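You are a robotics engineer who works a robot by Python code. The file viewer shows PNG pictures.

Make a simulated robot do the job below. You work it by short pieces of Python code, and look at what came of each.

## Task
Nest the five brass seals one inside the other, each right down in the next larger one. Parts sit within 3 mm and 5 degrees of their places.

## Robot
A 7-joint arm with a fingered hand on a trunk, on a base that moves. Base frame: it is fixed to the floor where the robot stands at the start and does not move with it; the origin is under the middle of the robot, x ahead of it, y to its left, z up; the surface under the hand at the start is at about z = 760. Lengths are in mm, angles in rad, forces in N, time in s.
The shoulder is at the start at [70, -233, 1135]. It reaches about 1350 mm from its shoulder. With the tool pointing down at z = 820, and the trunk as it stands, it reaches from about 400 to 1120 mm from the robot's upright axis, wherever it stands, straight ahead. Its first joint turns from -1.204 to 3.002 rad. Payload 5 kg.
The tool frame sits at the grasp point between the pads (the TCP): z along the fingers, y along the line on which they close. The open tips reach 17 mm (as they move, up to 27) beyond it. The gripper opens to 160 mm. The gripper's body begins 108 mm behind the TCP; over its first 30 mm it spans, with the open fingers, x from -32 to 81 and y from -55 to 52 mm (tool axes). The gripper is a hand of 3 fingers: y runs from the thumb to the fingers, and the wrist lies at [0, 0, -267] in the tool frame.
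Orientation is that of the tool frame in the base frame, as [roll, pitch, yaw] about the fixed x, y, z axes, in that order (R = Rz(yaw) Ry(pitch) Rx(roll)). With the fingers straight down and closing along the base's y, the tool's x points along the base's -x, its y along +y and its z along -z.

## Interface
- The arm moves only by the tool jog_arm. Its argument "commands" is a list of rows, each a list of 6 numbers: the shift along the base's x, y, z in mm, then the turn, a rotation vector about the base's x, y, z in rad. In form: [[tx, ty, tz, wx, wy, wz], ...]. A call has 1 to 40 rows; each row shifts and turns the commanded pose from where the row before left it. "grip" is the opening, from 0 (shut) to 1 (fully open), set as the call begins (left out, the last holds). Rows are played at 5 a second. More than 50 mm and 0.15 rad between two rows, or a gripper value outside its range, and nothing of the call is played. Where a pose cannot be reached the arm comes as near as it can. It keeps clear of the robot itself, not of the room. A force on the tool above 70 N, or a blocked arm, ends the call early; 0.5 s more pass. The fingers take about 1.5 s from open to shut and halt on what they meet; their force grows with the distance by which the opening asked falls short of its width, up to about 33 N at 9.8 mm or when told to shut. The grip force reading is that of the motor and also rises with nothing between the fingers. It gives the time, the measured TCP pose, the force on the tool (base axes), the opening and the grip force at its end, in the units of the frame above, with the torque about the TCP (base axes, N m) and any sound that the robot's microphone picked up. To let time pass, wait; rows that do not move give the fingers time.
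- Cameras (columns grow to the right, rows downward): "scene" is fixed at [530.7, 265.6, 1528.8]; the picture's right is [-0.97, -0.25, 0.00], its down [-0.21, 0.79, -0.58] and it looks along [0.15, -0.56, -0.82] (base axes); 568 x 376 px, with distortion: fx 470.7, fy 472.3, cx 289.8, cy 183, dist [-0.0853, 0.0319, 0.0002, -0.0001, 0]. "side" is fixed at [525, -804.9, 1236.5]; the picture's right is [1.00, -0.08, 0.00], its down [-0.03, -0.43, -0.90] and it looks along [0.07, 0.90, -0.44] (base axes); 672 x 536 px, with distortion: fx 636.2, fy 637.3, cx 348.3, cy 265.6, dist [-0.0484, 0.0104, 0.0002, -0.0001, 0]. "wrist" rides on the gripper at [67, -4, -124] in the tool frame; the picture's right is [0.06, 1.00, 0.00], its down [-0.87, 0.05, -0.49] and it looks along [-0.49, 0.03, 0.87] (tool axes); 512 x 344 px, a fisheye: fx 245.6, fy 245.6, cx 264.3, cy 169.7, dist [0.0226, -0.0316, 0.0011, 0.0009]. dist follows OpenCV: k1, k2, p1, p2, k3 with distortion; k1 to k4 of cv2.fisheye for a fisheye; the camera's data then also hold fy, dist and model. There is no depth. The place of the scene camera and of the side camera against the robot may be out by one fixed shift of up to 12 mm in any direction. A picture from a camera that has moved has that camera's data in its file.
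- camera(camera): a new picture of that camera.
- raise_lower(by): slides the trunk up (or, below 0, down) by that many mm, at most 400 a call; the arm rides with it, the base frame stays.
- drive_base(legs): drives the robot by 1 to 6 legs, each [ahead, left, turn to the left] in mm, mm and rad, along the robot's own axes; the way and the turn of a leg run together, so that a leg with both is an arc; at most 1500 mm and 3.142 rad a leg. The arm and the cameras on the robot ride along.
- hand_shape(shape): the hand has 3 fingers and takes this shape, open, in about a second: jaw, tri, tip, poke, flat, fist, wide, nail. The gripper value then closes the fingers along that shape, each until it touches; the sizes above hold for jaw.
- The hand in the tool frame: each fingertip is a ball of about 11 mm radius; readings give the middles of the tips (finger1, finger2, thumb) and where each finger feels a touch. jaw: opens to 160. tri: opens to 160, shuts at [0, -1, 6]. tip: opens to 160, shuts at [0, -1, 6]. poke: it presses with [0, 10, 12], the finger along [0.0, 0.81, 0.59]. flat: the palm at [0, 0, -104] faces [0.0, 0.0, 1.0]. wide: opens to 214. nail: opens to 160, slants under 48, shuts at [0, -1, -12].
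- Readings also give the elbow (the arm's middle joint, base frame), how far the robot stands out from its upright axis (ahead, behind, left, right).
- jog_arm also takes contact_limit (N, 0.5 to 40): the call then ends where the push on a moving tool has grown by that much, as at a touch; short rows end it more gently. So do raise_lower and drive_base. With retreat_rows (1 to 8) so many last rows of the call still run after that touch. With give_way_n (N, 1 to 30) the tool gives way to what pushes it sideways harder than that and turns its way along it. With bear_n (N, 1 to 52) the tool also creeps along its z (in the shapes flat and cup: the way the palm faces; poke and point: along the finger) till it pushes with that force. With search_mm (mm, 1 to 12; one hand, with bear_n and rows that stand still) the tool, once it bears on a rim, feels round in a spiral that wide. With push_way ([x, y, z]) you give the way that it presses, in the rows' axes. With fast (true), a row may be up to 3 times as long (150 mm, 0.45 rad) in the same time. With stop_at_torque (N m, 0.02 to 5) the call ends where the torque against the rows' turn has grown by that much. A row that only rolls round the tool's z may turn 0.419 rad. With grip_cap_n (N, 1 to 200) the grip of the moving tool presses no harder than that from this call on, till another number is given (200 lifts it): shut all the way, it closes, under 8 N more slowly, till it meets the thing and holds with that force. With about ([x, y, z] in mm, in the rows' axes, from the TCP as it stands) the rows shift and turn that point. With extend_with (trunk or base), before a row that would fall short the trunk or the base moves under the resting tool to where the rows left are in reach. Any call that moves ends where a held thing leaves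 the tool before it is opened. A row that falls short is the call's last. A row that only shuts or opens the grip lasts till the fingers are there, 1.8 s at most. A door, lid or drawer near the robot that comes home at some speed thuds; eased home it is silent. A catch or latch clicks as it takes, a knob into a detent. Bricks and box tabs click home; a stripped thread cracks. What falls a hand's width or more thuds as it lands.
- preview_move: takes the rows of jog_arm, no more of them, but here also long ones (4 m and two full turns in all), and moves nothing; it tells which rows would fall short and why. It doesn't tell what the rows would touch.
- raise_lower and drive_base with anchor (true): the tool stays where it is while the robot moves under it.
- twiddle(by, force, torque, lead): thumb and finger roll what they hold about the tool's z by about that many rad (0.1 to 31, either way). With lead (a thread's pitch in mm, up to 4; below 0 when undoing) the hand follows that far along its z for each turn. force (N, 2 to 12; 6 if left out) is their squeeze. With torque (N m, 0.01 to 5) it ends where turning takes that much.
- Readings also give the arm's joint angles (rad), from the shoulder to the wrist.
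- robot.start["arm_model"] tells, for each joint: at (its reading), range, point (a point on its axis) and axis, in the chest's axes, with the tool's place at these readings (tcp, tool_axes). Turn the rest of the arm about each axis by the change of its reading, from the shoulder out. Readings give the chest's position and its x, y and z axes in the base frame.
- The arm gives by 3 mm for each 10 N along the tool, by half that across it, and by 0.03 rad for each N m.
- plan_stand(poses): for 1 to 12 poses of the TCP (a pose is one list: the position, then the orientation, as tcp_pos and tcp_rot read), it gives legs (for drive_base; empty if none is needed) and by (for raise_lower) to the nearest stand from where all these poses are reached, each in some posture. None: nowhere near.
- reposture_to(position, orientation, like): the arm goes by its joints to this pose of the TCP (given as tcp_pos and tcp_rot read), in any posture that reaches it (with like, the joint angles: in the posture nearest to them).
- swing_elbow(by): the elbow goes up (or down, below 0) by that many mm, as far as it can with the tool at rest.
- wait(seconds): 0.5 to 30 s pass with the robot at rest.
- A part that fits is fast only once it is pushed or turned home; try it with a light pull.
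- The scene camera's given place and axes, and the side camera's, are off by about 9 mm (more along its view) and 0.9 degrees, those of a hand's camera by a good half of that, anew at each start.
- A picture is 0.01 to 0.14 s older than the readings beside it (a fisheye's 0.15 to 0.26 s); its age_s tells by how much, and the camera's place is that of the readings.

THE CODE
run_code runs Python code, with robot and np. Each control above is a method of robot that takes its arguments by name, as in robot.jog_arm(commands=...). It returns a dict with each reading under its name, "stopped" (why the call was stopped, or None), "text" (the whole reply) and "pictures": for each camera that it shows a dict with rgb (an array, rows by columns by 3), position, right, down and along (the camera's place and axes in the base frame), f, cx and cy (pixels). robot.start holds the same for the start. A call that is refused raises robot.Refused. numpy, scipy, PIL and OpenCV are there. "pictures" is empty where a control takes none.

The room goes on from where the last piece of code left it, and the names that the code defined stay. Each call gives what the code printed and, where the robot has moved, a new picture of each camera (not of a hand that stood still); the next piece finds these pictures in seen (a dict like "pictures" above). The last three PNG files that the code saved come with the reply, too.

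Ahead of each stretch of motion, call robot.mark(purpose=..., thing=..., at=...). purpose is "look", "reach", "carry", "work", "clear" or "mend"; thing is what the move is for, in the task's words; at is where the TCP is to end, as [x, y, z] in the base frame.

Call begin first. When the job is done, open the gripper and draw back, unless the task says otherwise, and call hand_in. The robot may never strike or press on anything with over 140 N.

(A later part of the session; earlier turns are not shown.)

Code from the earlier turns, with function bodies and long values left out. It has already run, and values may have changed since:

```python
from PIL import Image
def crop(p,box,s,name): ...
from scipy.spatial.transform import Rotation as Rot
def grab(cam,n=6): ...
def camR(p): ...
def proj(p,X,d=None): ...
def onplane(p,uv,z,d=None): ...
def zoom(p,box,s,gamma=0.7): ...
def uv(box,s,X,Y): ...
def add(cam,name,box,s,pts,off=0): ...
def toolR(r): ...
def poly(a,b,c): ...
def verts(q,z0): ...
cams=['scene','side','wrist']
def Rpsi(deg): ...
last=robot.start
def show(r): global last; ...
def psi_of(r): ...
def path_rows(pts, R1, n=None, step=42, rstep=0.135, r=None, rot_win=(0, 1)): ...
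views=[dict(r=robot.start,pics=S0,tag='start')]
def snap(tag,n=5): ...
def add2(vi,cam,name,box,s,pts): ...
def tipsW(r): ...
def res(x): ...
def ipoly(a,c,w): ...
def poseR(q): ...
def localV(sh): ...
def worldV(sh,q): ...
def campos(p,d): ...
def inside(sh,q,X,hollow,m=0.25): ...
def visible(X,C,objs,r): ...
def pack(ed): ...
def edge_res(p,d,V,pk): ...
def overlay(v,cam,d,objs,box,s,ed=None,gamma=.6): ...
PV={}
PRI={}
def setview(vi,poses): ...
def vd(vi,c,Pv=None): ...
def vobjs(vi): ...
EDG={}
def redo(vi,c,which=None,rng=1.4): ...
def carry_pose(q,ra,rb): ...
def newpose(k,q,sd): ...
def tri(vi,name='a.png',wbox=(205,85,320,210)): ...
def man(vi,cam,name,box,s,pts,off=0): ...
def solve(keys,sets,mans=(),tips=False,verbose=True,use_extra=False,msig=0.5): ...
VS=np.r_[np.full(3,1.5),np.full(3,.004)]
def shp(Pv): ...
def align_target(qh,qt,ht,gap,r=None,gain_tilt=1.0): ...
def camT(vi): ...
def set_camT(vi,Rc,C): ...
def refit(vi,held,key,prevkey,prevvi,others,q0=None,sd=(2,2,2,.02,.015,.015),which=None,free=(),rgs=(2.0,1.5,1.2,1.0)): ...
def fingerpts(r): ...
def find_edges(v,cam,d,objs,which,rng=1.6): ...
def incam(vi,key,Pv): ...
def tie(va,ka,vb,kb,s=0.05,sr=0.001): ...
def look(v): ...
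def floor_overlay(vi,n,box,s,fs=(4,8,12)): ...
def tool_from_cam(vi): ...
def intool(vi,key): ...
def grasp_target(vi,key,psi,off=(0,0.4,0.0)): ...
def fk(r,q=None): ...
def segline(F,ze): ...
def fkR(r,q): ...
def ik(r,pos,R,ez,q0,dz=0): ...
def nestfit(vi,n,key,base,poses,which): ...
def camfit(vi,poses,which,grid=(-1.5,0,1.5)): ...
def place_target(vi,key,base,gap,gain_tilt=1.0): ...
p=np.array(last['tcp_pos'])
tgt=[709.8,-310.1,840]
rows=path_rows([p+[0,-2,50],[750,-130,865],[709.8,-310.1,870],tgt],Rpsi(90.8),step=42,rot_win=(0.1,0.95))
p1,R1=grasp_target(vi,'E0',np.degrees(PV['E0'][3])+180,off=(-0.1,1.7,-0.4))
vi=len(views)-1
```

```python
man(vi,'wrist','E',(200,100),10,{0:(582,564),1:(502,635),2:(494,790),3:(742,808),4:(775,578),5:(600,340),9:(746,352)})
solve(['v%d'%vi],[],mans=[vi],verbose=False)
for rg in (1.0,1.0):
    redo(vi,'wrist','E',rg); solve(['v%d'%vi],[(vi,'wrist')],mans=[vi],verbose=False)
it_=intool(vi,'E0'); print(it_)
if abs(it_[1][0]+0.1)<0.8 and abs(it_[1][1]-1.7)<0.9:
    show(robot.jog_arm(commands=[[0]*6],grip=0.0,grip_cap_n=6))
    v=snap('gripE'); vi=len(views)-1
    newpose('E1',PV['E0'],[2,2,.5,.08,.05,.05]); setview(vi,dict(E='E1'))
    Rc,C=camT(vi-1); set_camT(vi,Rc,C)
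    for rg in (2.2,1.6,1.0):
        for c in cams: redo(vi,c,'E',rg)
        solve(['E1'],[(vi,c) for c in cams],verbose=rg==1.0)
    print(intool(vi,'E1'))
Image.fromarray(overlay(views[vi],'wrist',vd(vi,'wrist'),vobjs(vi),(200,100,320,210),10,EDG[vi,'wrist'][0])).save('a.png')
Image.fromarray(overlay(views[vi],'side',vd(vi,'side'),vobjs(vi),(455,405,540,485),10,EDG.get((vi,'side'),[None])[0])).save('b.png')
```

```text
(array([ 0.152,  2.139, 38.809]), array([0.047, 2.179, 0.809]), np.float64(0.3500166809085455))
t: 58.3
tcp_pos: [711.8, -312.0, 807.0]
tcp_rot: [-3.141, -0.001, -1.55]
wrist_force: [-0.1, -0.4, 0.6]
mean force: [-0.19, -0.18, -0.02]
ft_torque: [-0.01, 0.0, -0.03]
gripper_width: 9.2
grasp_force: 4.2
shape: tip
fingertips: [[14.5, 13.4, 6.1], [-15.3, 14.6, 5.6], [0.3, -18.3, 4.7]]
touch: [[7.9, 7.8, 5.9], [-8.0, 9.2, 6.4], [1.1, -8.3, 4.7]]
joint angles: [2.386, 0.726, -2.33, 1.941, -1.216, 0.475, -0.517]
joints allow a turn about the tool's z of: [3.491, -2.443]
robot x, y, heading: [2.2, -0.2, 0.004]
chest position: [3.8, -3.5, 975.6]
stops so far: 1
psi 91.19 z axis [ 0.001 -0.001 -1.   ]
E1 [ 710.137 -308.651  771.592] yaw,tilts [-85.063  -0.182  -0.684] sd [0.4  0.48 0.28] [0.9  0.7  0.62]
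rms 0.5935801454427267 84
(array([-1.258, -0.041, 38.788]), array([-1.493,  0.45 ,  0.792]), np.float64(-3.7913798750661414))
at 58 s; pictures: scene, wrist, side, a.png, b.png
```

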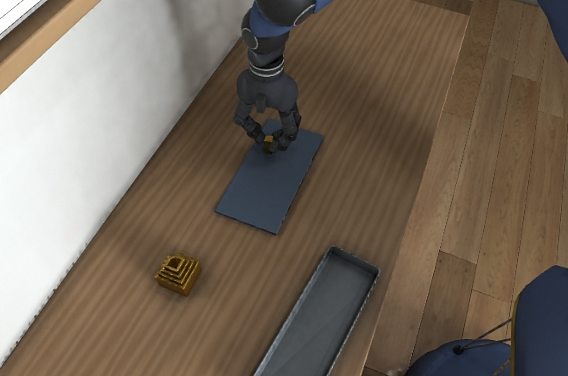

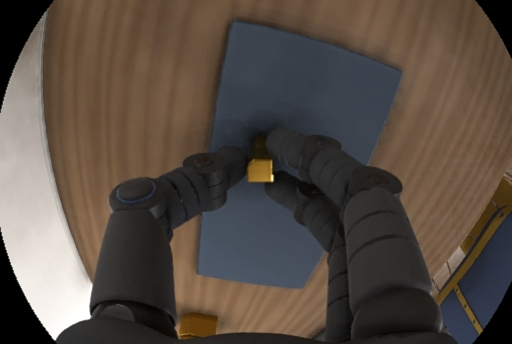

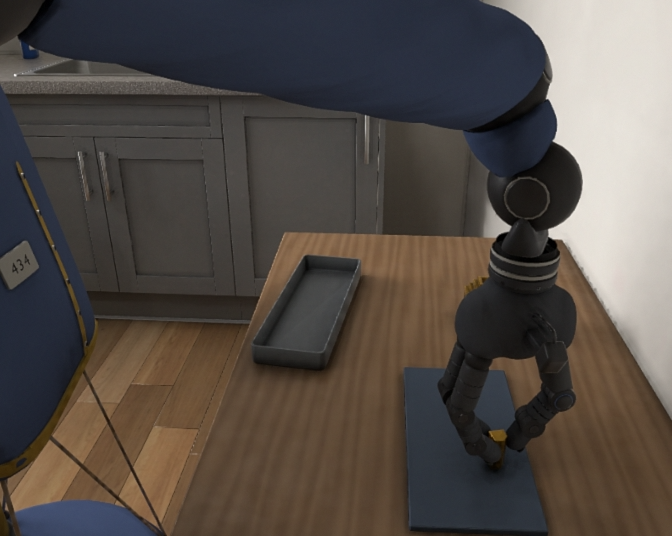

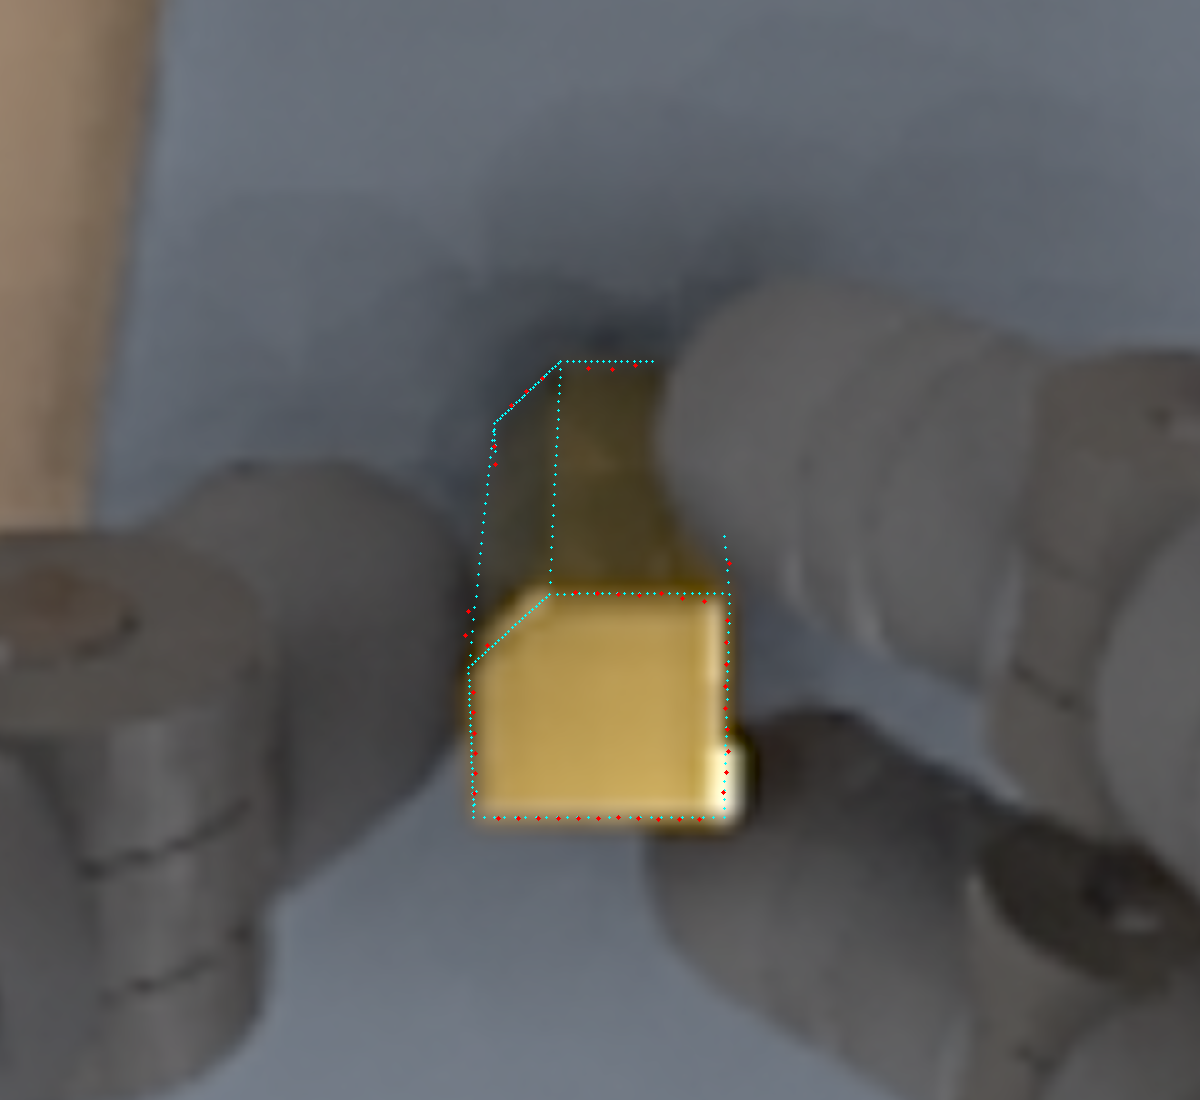

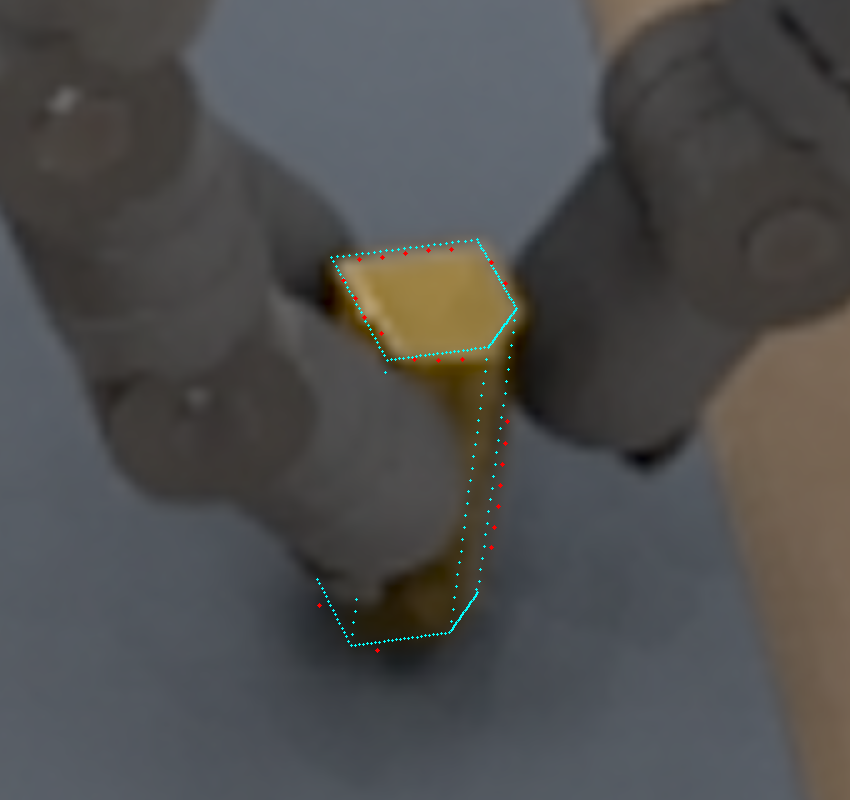

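```python
vgE=vi
p1,R1=place_target(vi,'E1','D4',6.5,0.4); 
p1=p1+(tool_from_cam(vi)[0]-last['tcp_pos'])*0  # commanded steps are relative, so the picture-based delta is used as it is
print(p1,np.degrees(Rot.from_matrix(R1@toolR(last).T).as_rotvec()))
robot.mark(purpose="carry",thing="smallest brass seal",at=list(p1))
p=np.array(last['tcp_pos'])
rows=path_rows([p+[0,0,70],[745,-160,878],p1+[-4,-16,10],p1],R1,step=32,rot_win=(0.1,0.9))
print(len(rows)); print((np.cumsum(np.array(rows)[:,:3],0)+p).round())
show(robot.jog_arm(commands=rows))
v=snap('EoverD',6); look(v); print(len(views)-1)
```

```text
[783.979  -3.324 866.896] [  0.194   0.24  -12.714]
15
[[ 712. -310.  819.]
 [ 714. -302.  833.]
 [ 718. -286.  845.]
 [ 722. -265.  855.]
 [ 728. -241.  862.]
 [ 734. -213.  867.]
 [ 741. -185.  871.]
 [ 747. -155.  873.]
 [ 754. -126.  874.]
 [ 761.  -99.  874.]
 [ 767.  -73.  874.]
 [ 772.  -50.  873.]
 [ 777.  -31.  872.]
 [ 781.  -15.  870.]
 [ 784.   -3.  867.]]
t: 61.8
tcp_pos: [783.4, -3.5, 868.4]
tcp_rot: [3.134, -0.005, -1.774]
wrist_force: [0.0, -0.3, -0.8]
ft_torque: [0.01, -0.01, -0.01]
gripper_width: 8.8
grasp_force: 5.9
shape: tip
fingertips: [[14.5, 13.4, 6.1], [-15.4, 15.6, 6.0], [-0.6, -17.2, 5.3]]
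touch: [[7.8, 9.7, 6.4], [-7.8, 8.6, 5.6], [-0.3, -7.1, 5.7]]
joint angles: [2.258, 0.246, -2.093, 1.621, -1.218, 0.649, -0.056]
joints allow a turn about the tool's z of: [3.142, -3.142]
robot x, y, heading: [2.2, -0.2, 0.004]
chest position: [4.7, -2.0, 974.2]
stops so far: 1
psi 78.36 z axis [-0.008 -0.003 -1.   ]
24
at 62 s; pictures: scene, wrist, side, a.png, b.png
```

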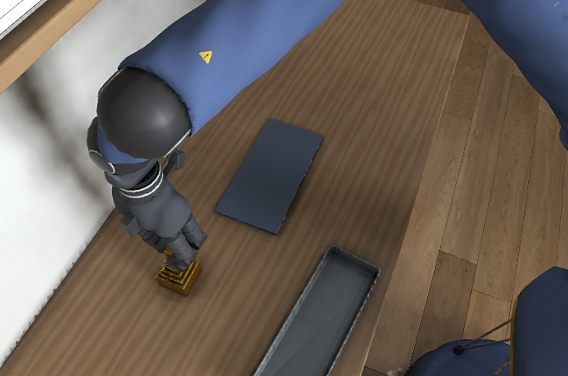

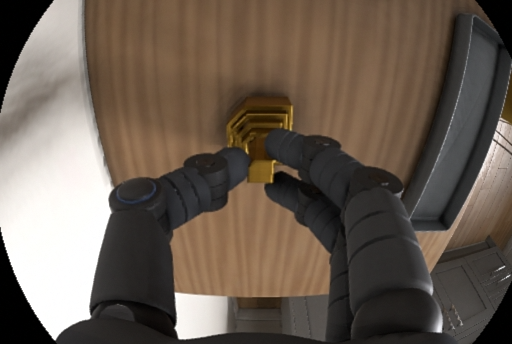

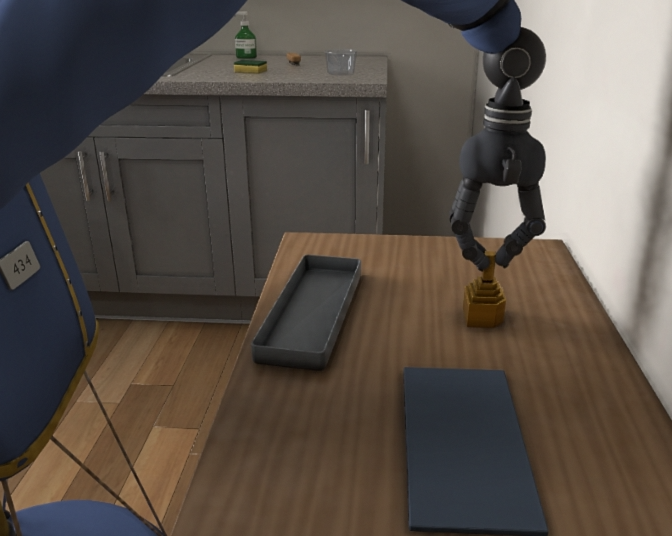

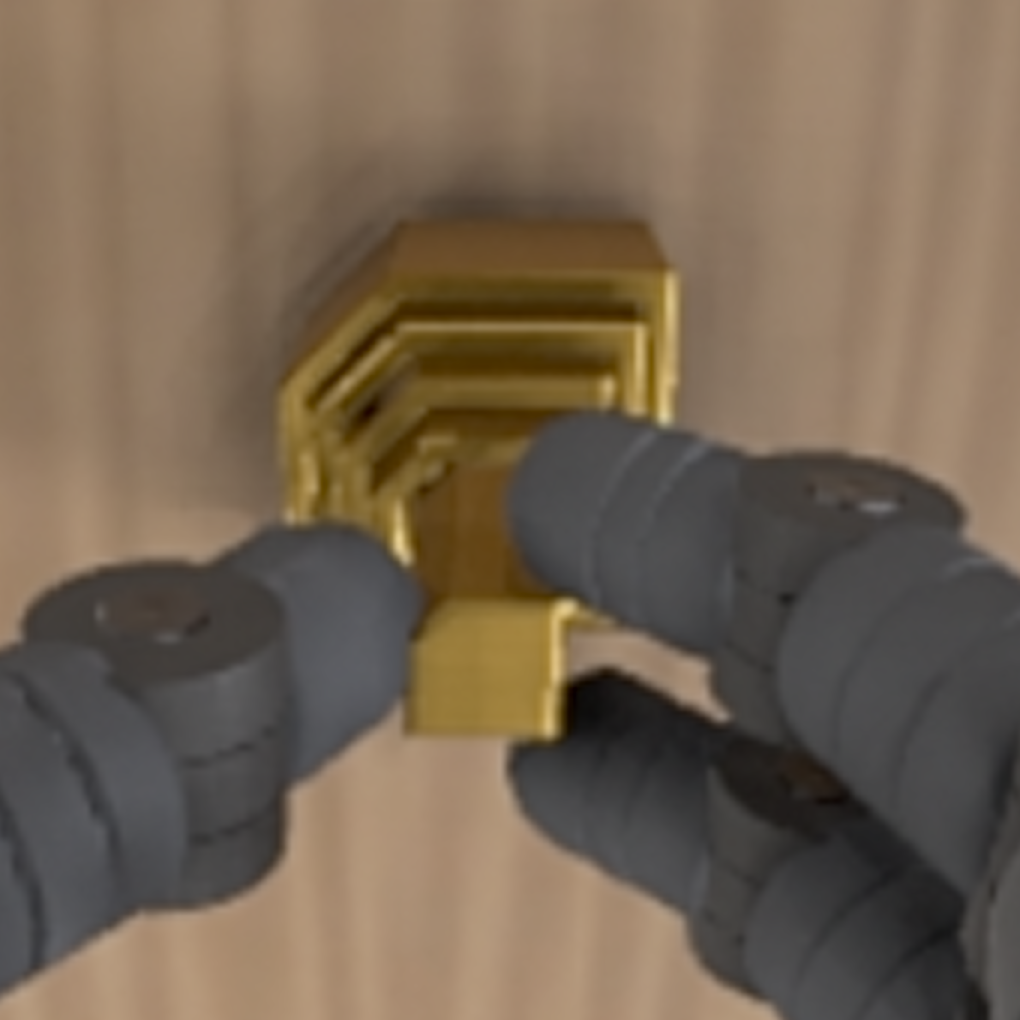

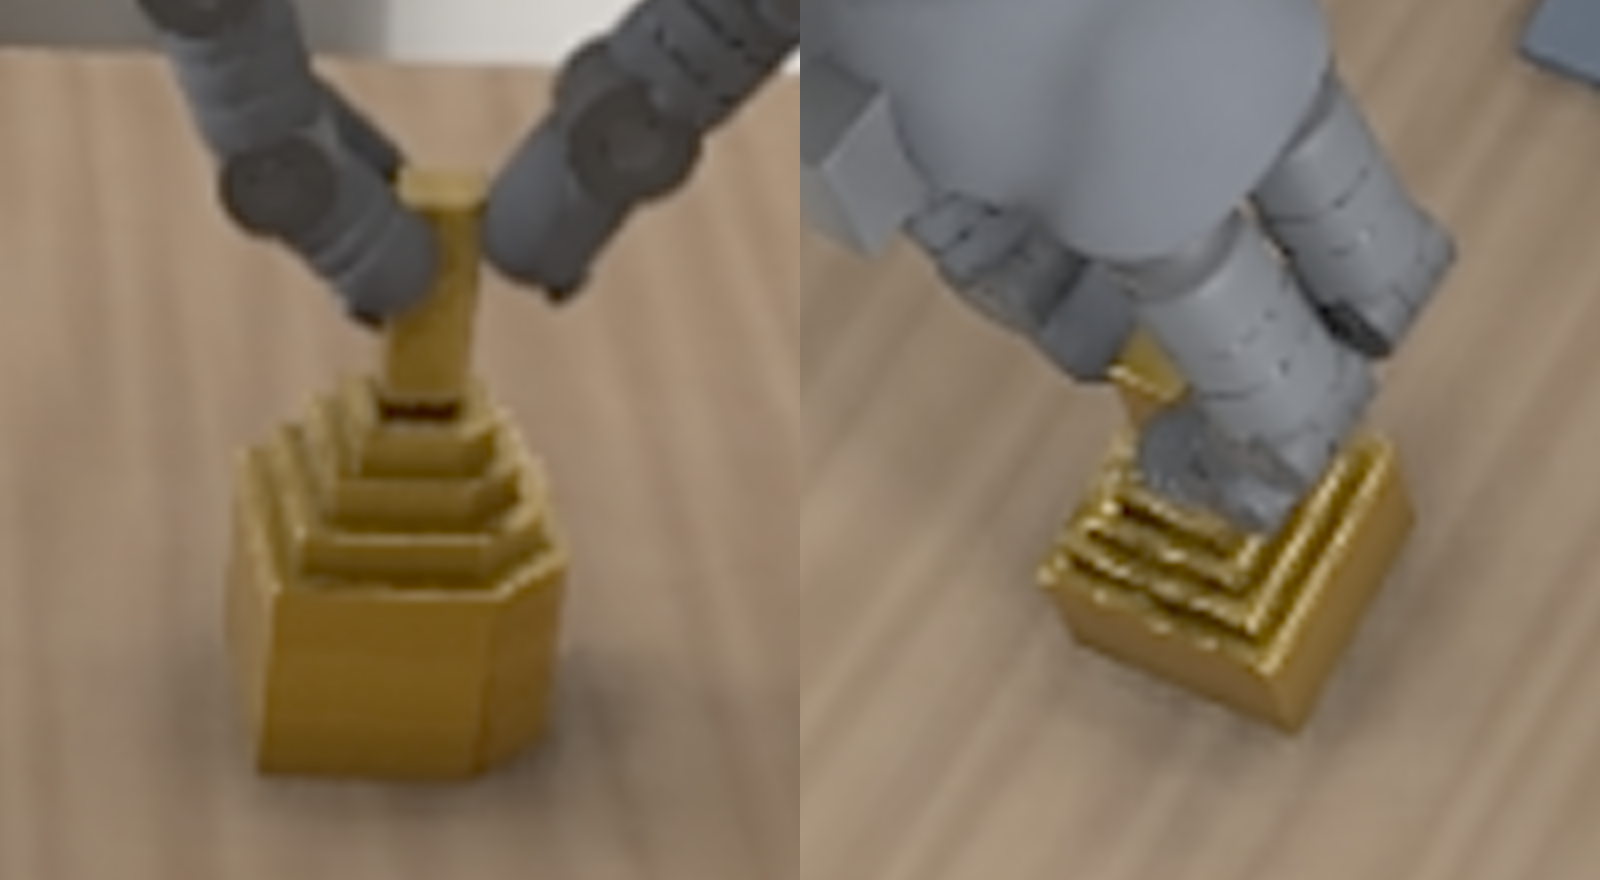

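```python
vi=24
newpose('E2',PV['D4']+[0,0,45,0,0,0],[4,4,4,.05,.025,.025]); setview(vi,dict(A='A0',B='B4',C='C5',D='D4',E='E2')); PRI['v24']=(np.zeros(6),VS)
man(vi,'wrist','A',(180,60),6,{0:(385,270),1:(277,387),4:(681,268),5:(402,220),9:(645,220)})
man(vi,'wrist','B',(180,60),6,{0:(398,322),4:(646,321)})
man(vi,'wrist','C',(180,60),6,{0:(408,376),4:(615,375)})
man(vi,'wrist','E',(180,60),6,{0:(449,598),1:(405,644),2:(404,738),3:(556,741),4:(563,600)})
man(vi,'side','E',(435,230),8,{0:(466,208),2:(478,172),3:(398,170),4:(405,207),9:(388,399),5:(448,400)})
man(vi,'scene','E',(125,205),8,{2:(1108,372),3:(1175,403)},800)
solve(['E2','v24'],[],mans=[vi],verbose=True)
for it,rg in enumerate([1.4,1.2,1.0]):
    for c in cams: redo(vi,c,'ABCDE',rg)
    solve(['E2','v24'],[(vi,c) for c in cams],mans=[vi],verbose=it==2)
print(PV['E2'][:3]-PV['D4'][:3]-[0,0,38.0],np.degrees(PV['E2'][3:]-PV['D4'][3:]), intool(vi,'E2'))
Image.fromarray(np.hstack([overlay(views[vi],'wrist',vd(vi,'wrist'),vobjs(vi),(230,115,290,190),14,EDG[vi,'wrist'][0]),zoom(views[vi]['pics']['wrist'],(230,115,290,190),14,.55)])).save('a.png')
Image.fromarray(np.hstack([overlay(views[vi],'side',vd(vi,'side'),vobjs(vi),(468,245,508,300),18,EDG[vi,'side'][0]),zoom(views[vi]['pics']['side'],(468,245,508,300),18,.6)])).save('b.png')
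```

```text
E2 [781.72   -2.905 830.96 ] yaw,tilts [-98.944   0.402  -1.216] sd [0.48 0.79 0.35] [0.76 1.02 0.74]
v24 [ 0.859  0.035 -1.048 -0.007 -0.004 -0.005] sd [0.58  0.594 0.841 0.003 0.003 0.003]
rms 0.8774656848113537 56
E2 [781.342  -2.417 830.754] yaw,tilts [-98.604   0.362  -0.801] sd [0.34 0.43 0.26] [0.64 0.57 0.56]
v24 [ 0.744  0.745 -2.829 -0.009 -0.004 -0.004] sd [0.525 0.478 0.484 0.003 0.003 0.002]
rms 0.6975831460995247 503
[-1.128 -2.562  5.812] [-0.825  0.363 -0.801] (array([-2.26 , -0.089, 37.42 ]), array([-1.379,  0.924, -0.556]), np.float64(-3.071361588215759))
at 62 s; pictures: a.png, b.png
```

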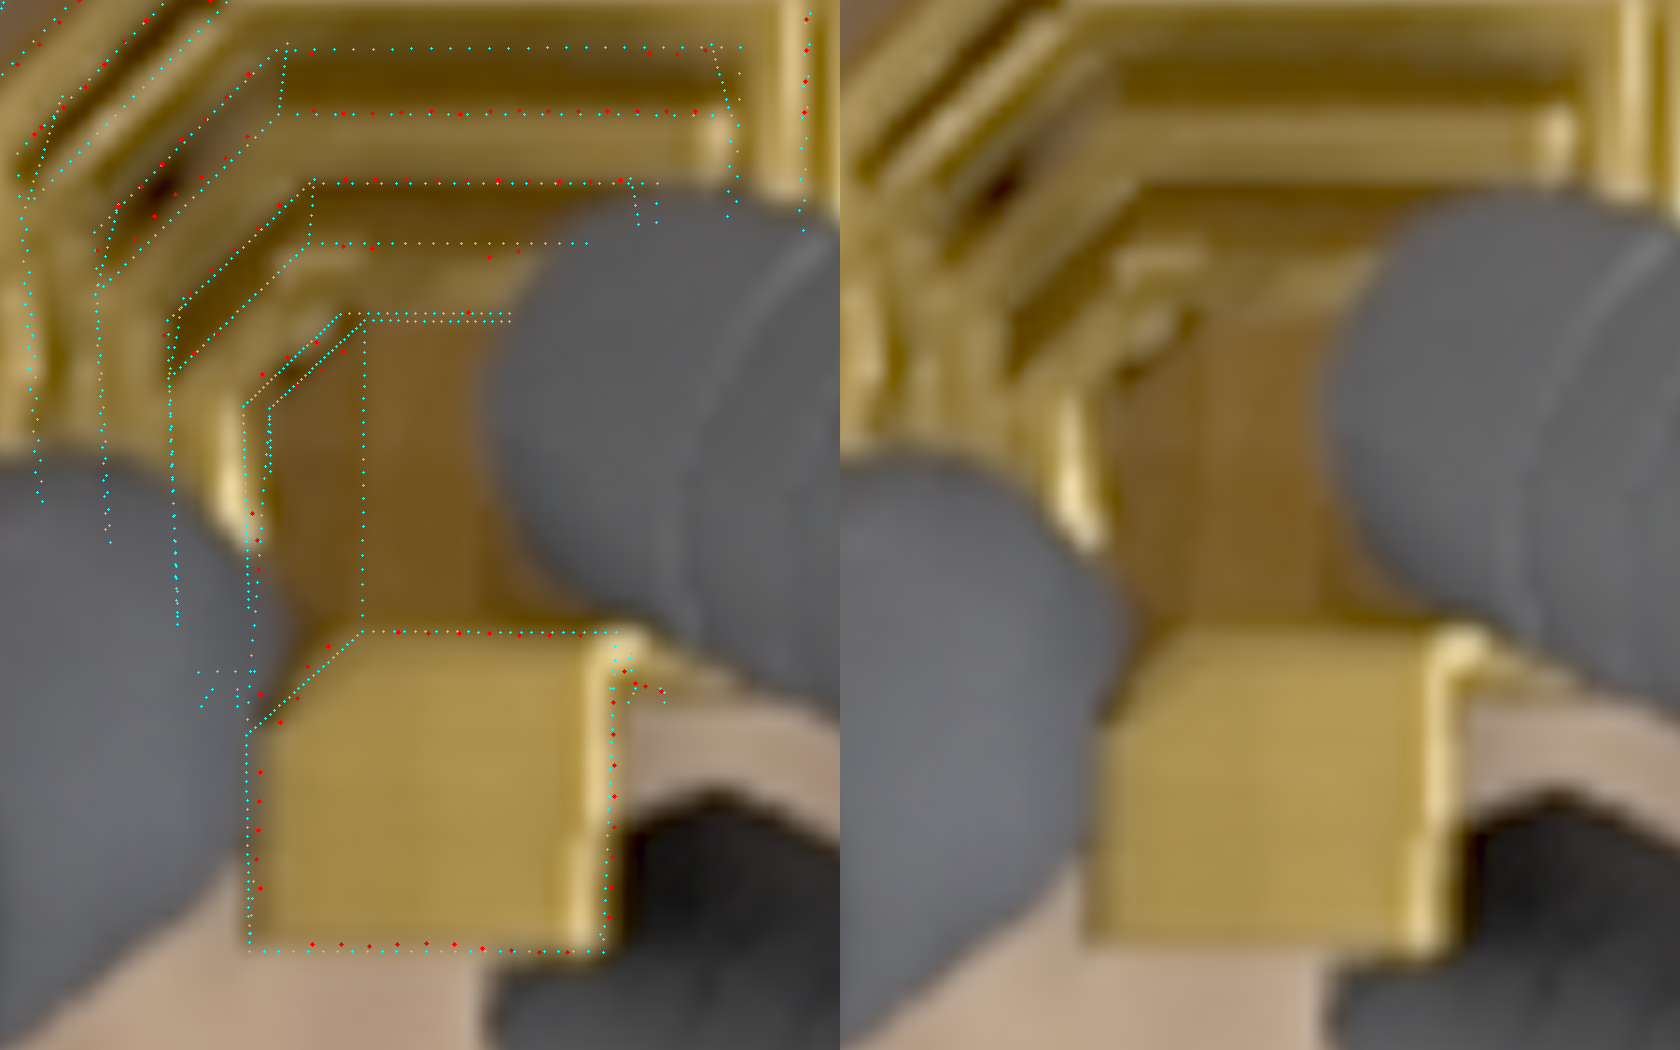

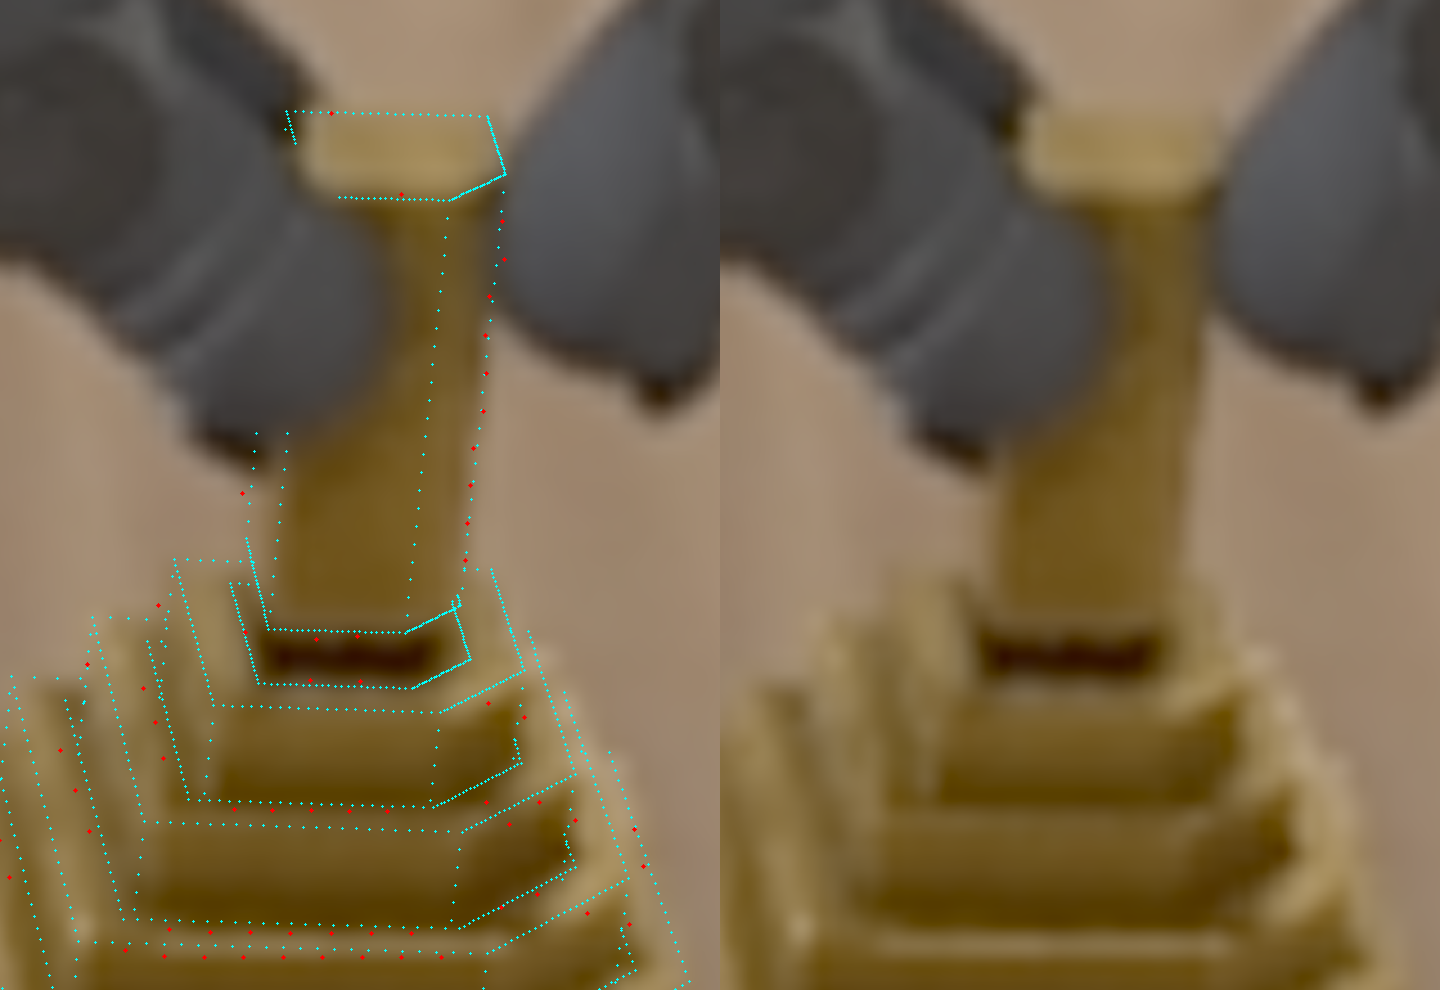

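```python
p=np.array(last['tcp_pos'])
robot.mark(purpose="carry",thing="smallest brass seal",at=list(p+[1.2,2.3,-4]))
show(robot.jog_arm(commands=[[0.8,1.6,-1.5,0,0.003,0.007],[0.4,0.7,-2.3,0,0.002,0.005]]))
v=snap('E2mm',6); vi=len(views)-1
refit(vi,'E','E3','E2',24,dict(A='A0',B='B4',C='C5',D='D4'),q0=PV['E2']+[1.0,2.3,-3.8,0.012,0,0.004],rgs=(2,1.5,1.2))
print(PV['E3'][:3]-PV['D4'][:3]-[0,0,38.0],np.degrees(PV['E3'][3:]-PV['D4'][3:]))
extra=[tie(24,'E2',vi,'E3',0.1,0.003)]
sets=[(k,c) for k in (24,vi) for c in cams]
for it in range(2):
    for s in sets: redo(*s,which='ABCDE',rng=1.1)
    solve(['E2','E3','v24','v%d'%vi],sets,mans=[24],use_extra=True,verbose=it==1)
for k in('E2','E3'): print(PV[k][:3]-PV['D4'][:3]-[0,0,38.0],np.degrees(PV[k][3:]-PV['D4'][3:]))
def duo(vi):
    Image.fromarray(np.hstack([overlay(views[vi],'wrist',vd(vi,'wrist'),vobjs(vi),(230,115,290,190),14,EDG[vi,'wrist'][0]),zoom(views[vi]['pics']['wrist'],(230,115,290,190),14,.55)])).save('a.png')
    Image.fromarray(np.hstack([overlay(views[vi],'side',vd(vi,'side'),vobjs(vi),(468,245,508,300),18,EDG[vi,'side'][0]),zoom(views[vi]['pics']['side'],(468,245,508,300),18,.6)])).save('b.png')
duo(vi)
```

```text
t: 62.5
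tcp_pos: [783.6, -0.5, 863.6]
tcp_rot: [3.132, -0.003, -1.764]
wrist_force: [-0.7, -0.8, -0.6]
ft_torque: [0.01, 0.0, 0.0]
gripper_width: 8.8
grasp_force: 6.4
shape: tip
fingertips: [[14.5, 13.4, 6.1], [-15.4, 15.6, 6.0], [-0.6, -17.2, 5.3]]
touch: [[8.1, 8.9, 5.3], [-8.1, 8.8, 5.5], [-0.3, -7.3, 4.5]]
joint angles: [2.253, 0.243, -2.093, 1.62, -1.215, 0.648, -0.063]
joints allow a turn about the tool's z of: [3.142, -3.142]
robot x, y, heading: [2.2, -0.2, 0.004]
chest position: [4.7, -2.0, 974.2]
stops so far: 1
psi 78.93 z axis [-0.01  -0.001 -1.   ]
E3 [782.536   0.557 827.324] yaw,tilts [-97.974  -0.623  -0.396] sd [0.31 0.24 0.4 ] [0.76 0.33 0.51]
v25 [ 0.045  1.943 -1.268 -0.01  -0.007  0.001] sd [0.705 0.518 0.518 0.003 0.004 0.003]
rms 0.6666929305588828 463
[0.066 0.412 2.382] [-0.196 -0.622 -0.396]
E2 [781.077  -3.081 830.823] yaw,tilts [-98.545  -0.552  -0.466] sd [0.23 0.22 0.24] [0.5  0.3  0.38]
E3 [782.732   0.557 827.482] yaw,tilts [-97.788  -0.476  -0.629] sd [0.24 0.23 0.37] [0.51 0.3  0.4 ]
v24 [ 0.646  0.721 -2.849 -0.009 -0.004 -0.004] sd [0.522 0.475 0.398 0.002 0.003 0.002]
v25 [ 0.168  1.975 -1.105 -0.01  -0.006  0.001] sd [0.713 0.511 0.442 0.003 0.004 0.003]
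rms 0.6815659919923232 967
[-1.394 -3.226  5.881] [-0.766 -0.551 -0.466]
[0.261 0.412 2.54 ] [-0.009 -0.476 -0.629]
at 63 s; pictures: scene, wrist, side, a.png, b.png
```

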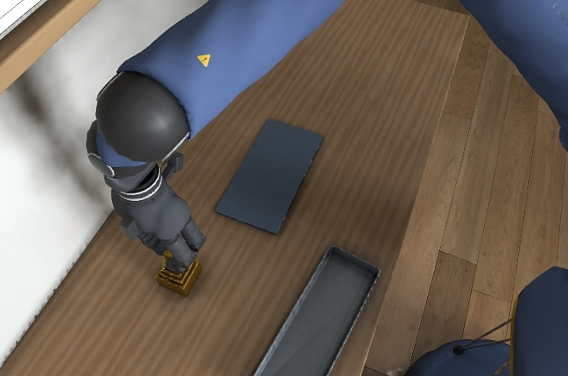

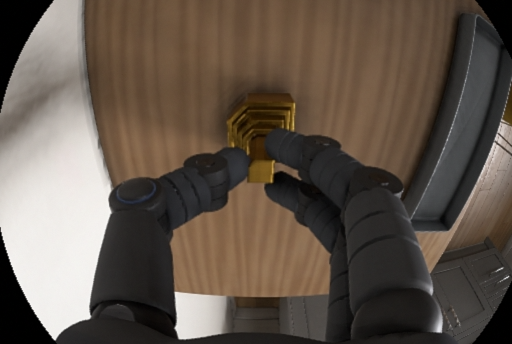

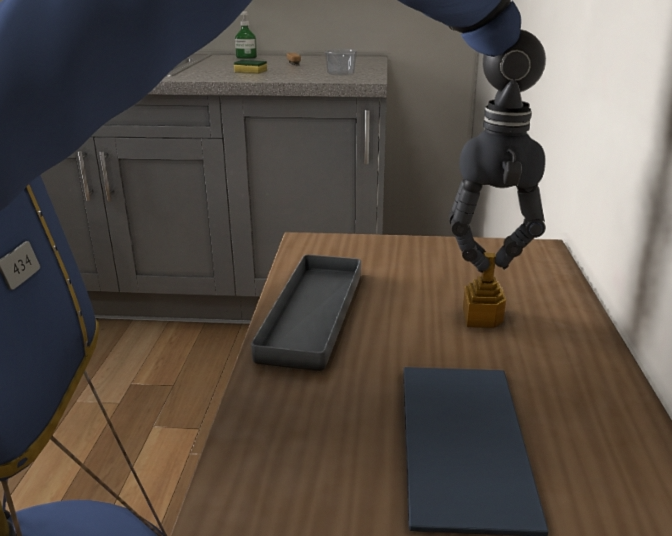

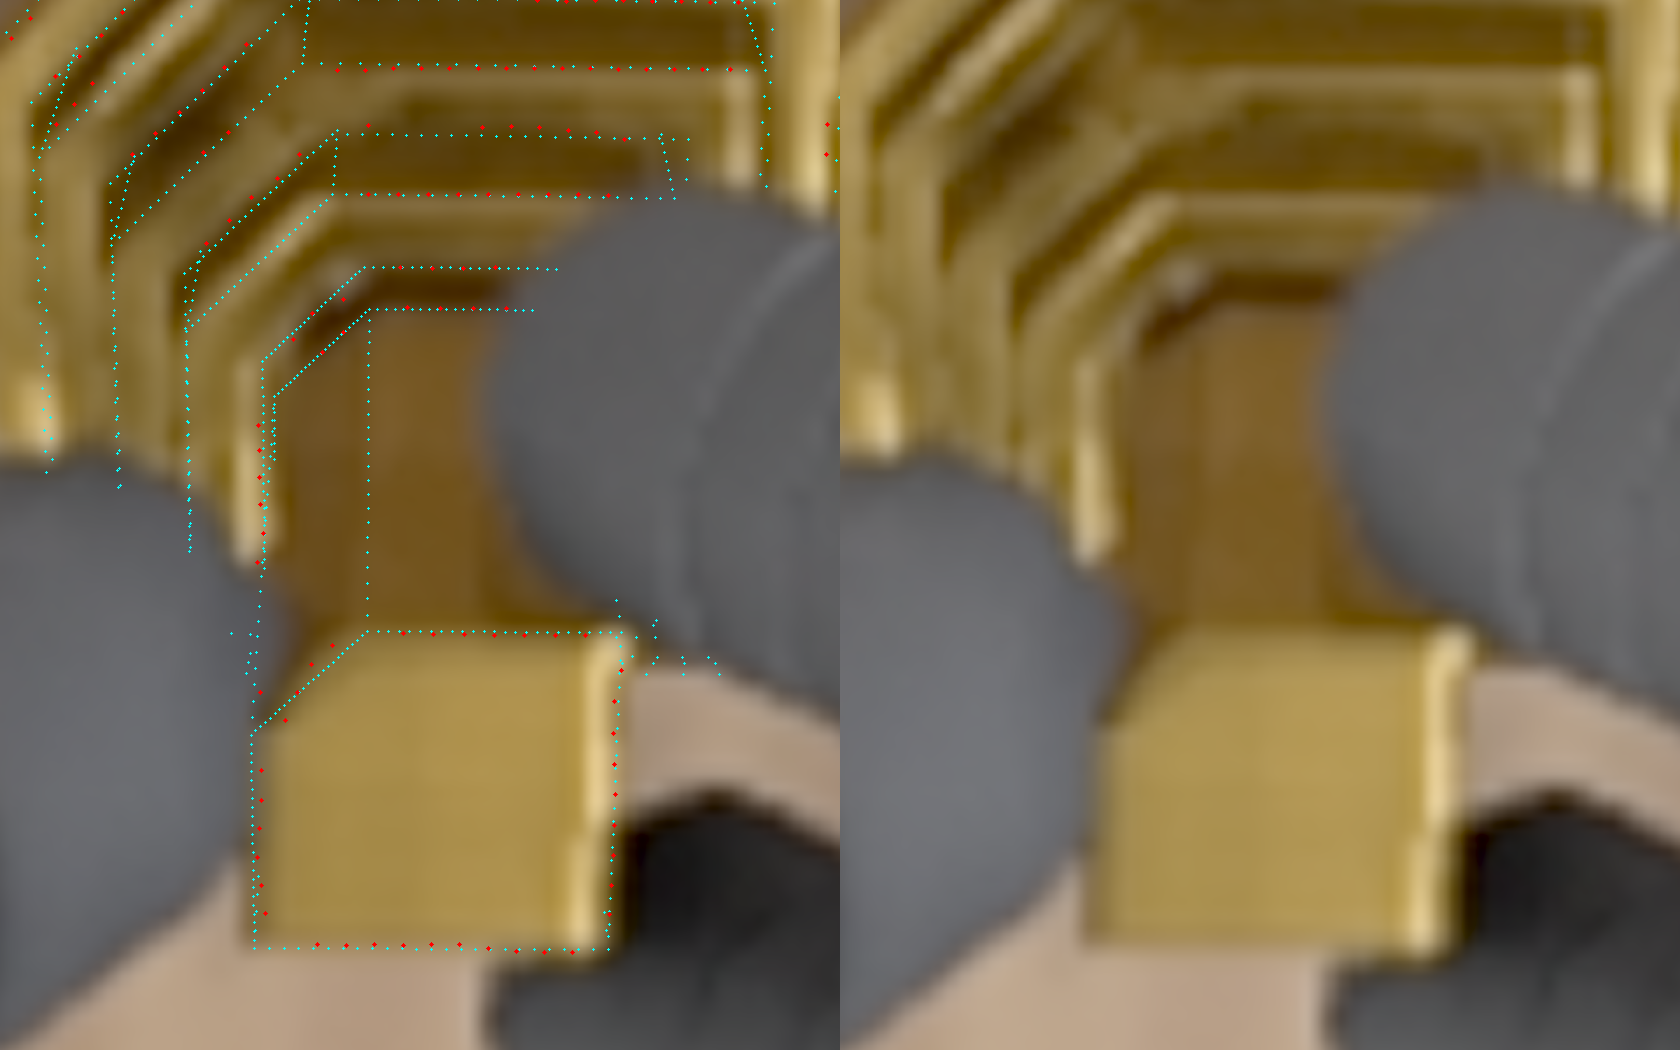

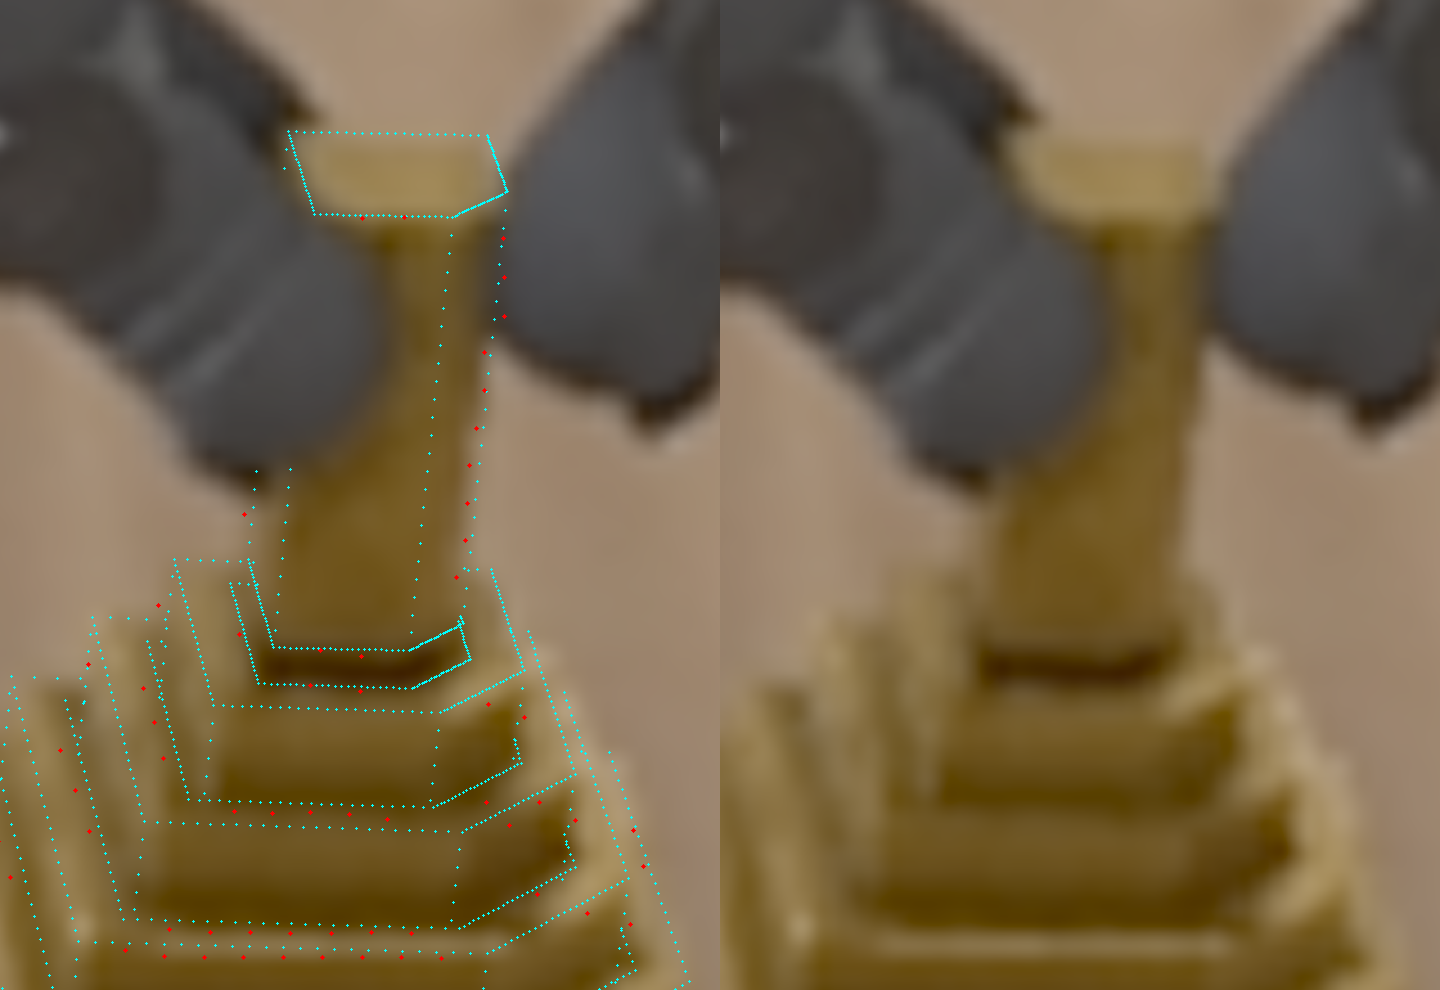

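```python
p=np.array(last['tcp_pos'])
robot.mark(purpose="carry",thing="smallest brass seal",at=list(p+[0,-0.3,-21]))
rows=[[0,-0.3,-1.2,0,0,0],[0,0,-1.5,0,0,0],[0,0,-1.8,0,0,0],[0,0,-2,0,0,0],[0,0,-3,0,0,0],[0,0,-3.5,0,0,0],[0,0,-3.5,0,0,0],[0,0,-3,0,0,0],[0,0,-1.5,0,0,0]]
show(robot.jog_arm(commands=rows,contact_limit=3.5)); print(last['stopped'])
v=snap('Ein',4); look(v)
```

```text
t: 64.6
tcp_pos: [783.6, -1.7, 843.6]
tcp_rot: [3.133, -0.003, -1.764]
wrist_force: [0.0, -0.1, -0.8]
ft_torque: [-0.03, 0.0, -0.03]
gripper_width: 8.8
grasp_force: 5.6
shape: tip
fingertips: [[14.5, 13.4, 6.1], [-15.4, 15.6, 6.0], [-0.6, -17.2, 5.3]]
touch: [[8.5, 8.8, 5.3], [-8.0, 9.0, 5.6], [-0.2, -7.2, 5.1]]
joint angles: [2.229, 0.248, -2.091, 1.634, -1.201, 0.616, -0.047]
joints allow a turn about the tool's z of: [3.142, -3.142]
robot x, y, heading: [2.2, -0.2, 0.004]
chest position: [4.7, -2.1, 974.2]
stops so far: 1
psi 78.93 z axis [-0.009 -0.001 -1.   ]
None
at 65 s; pictures: scene, wrist, side, a.png, b.png
```

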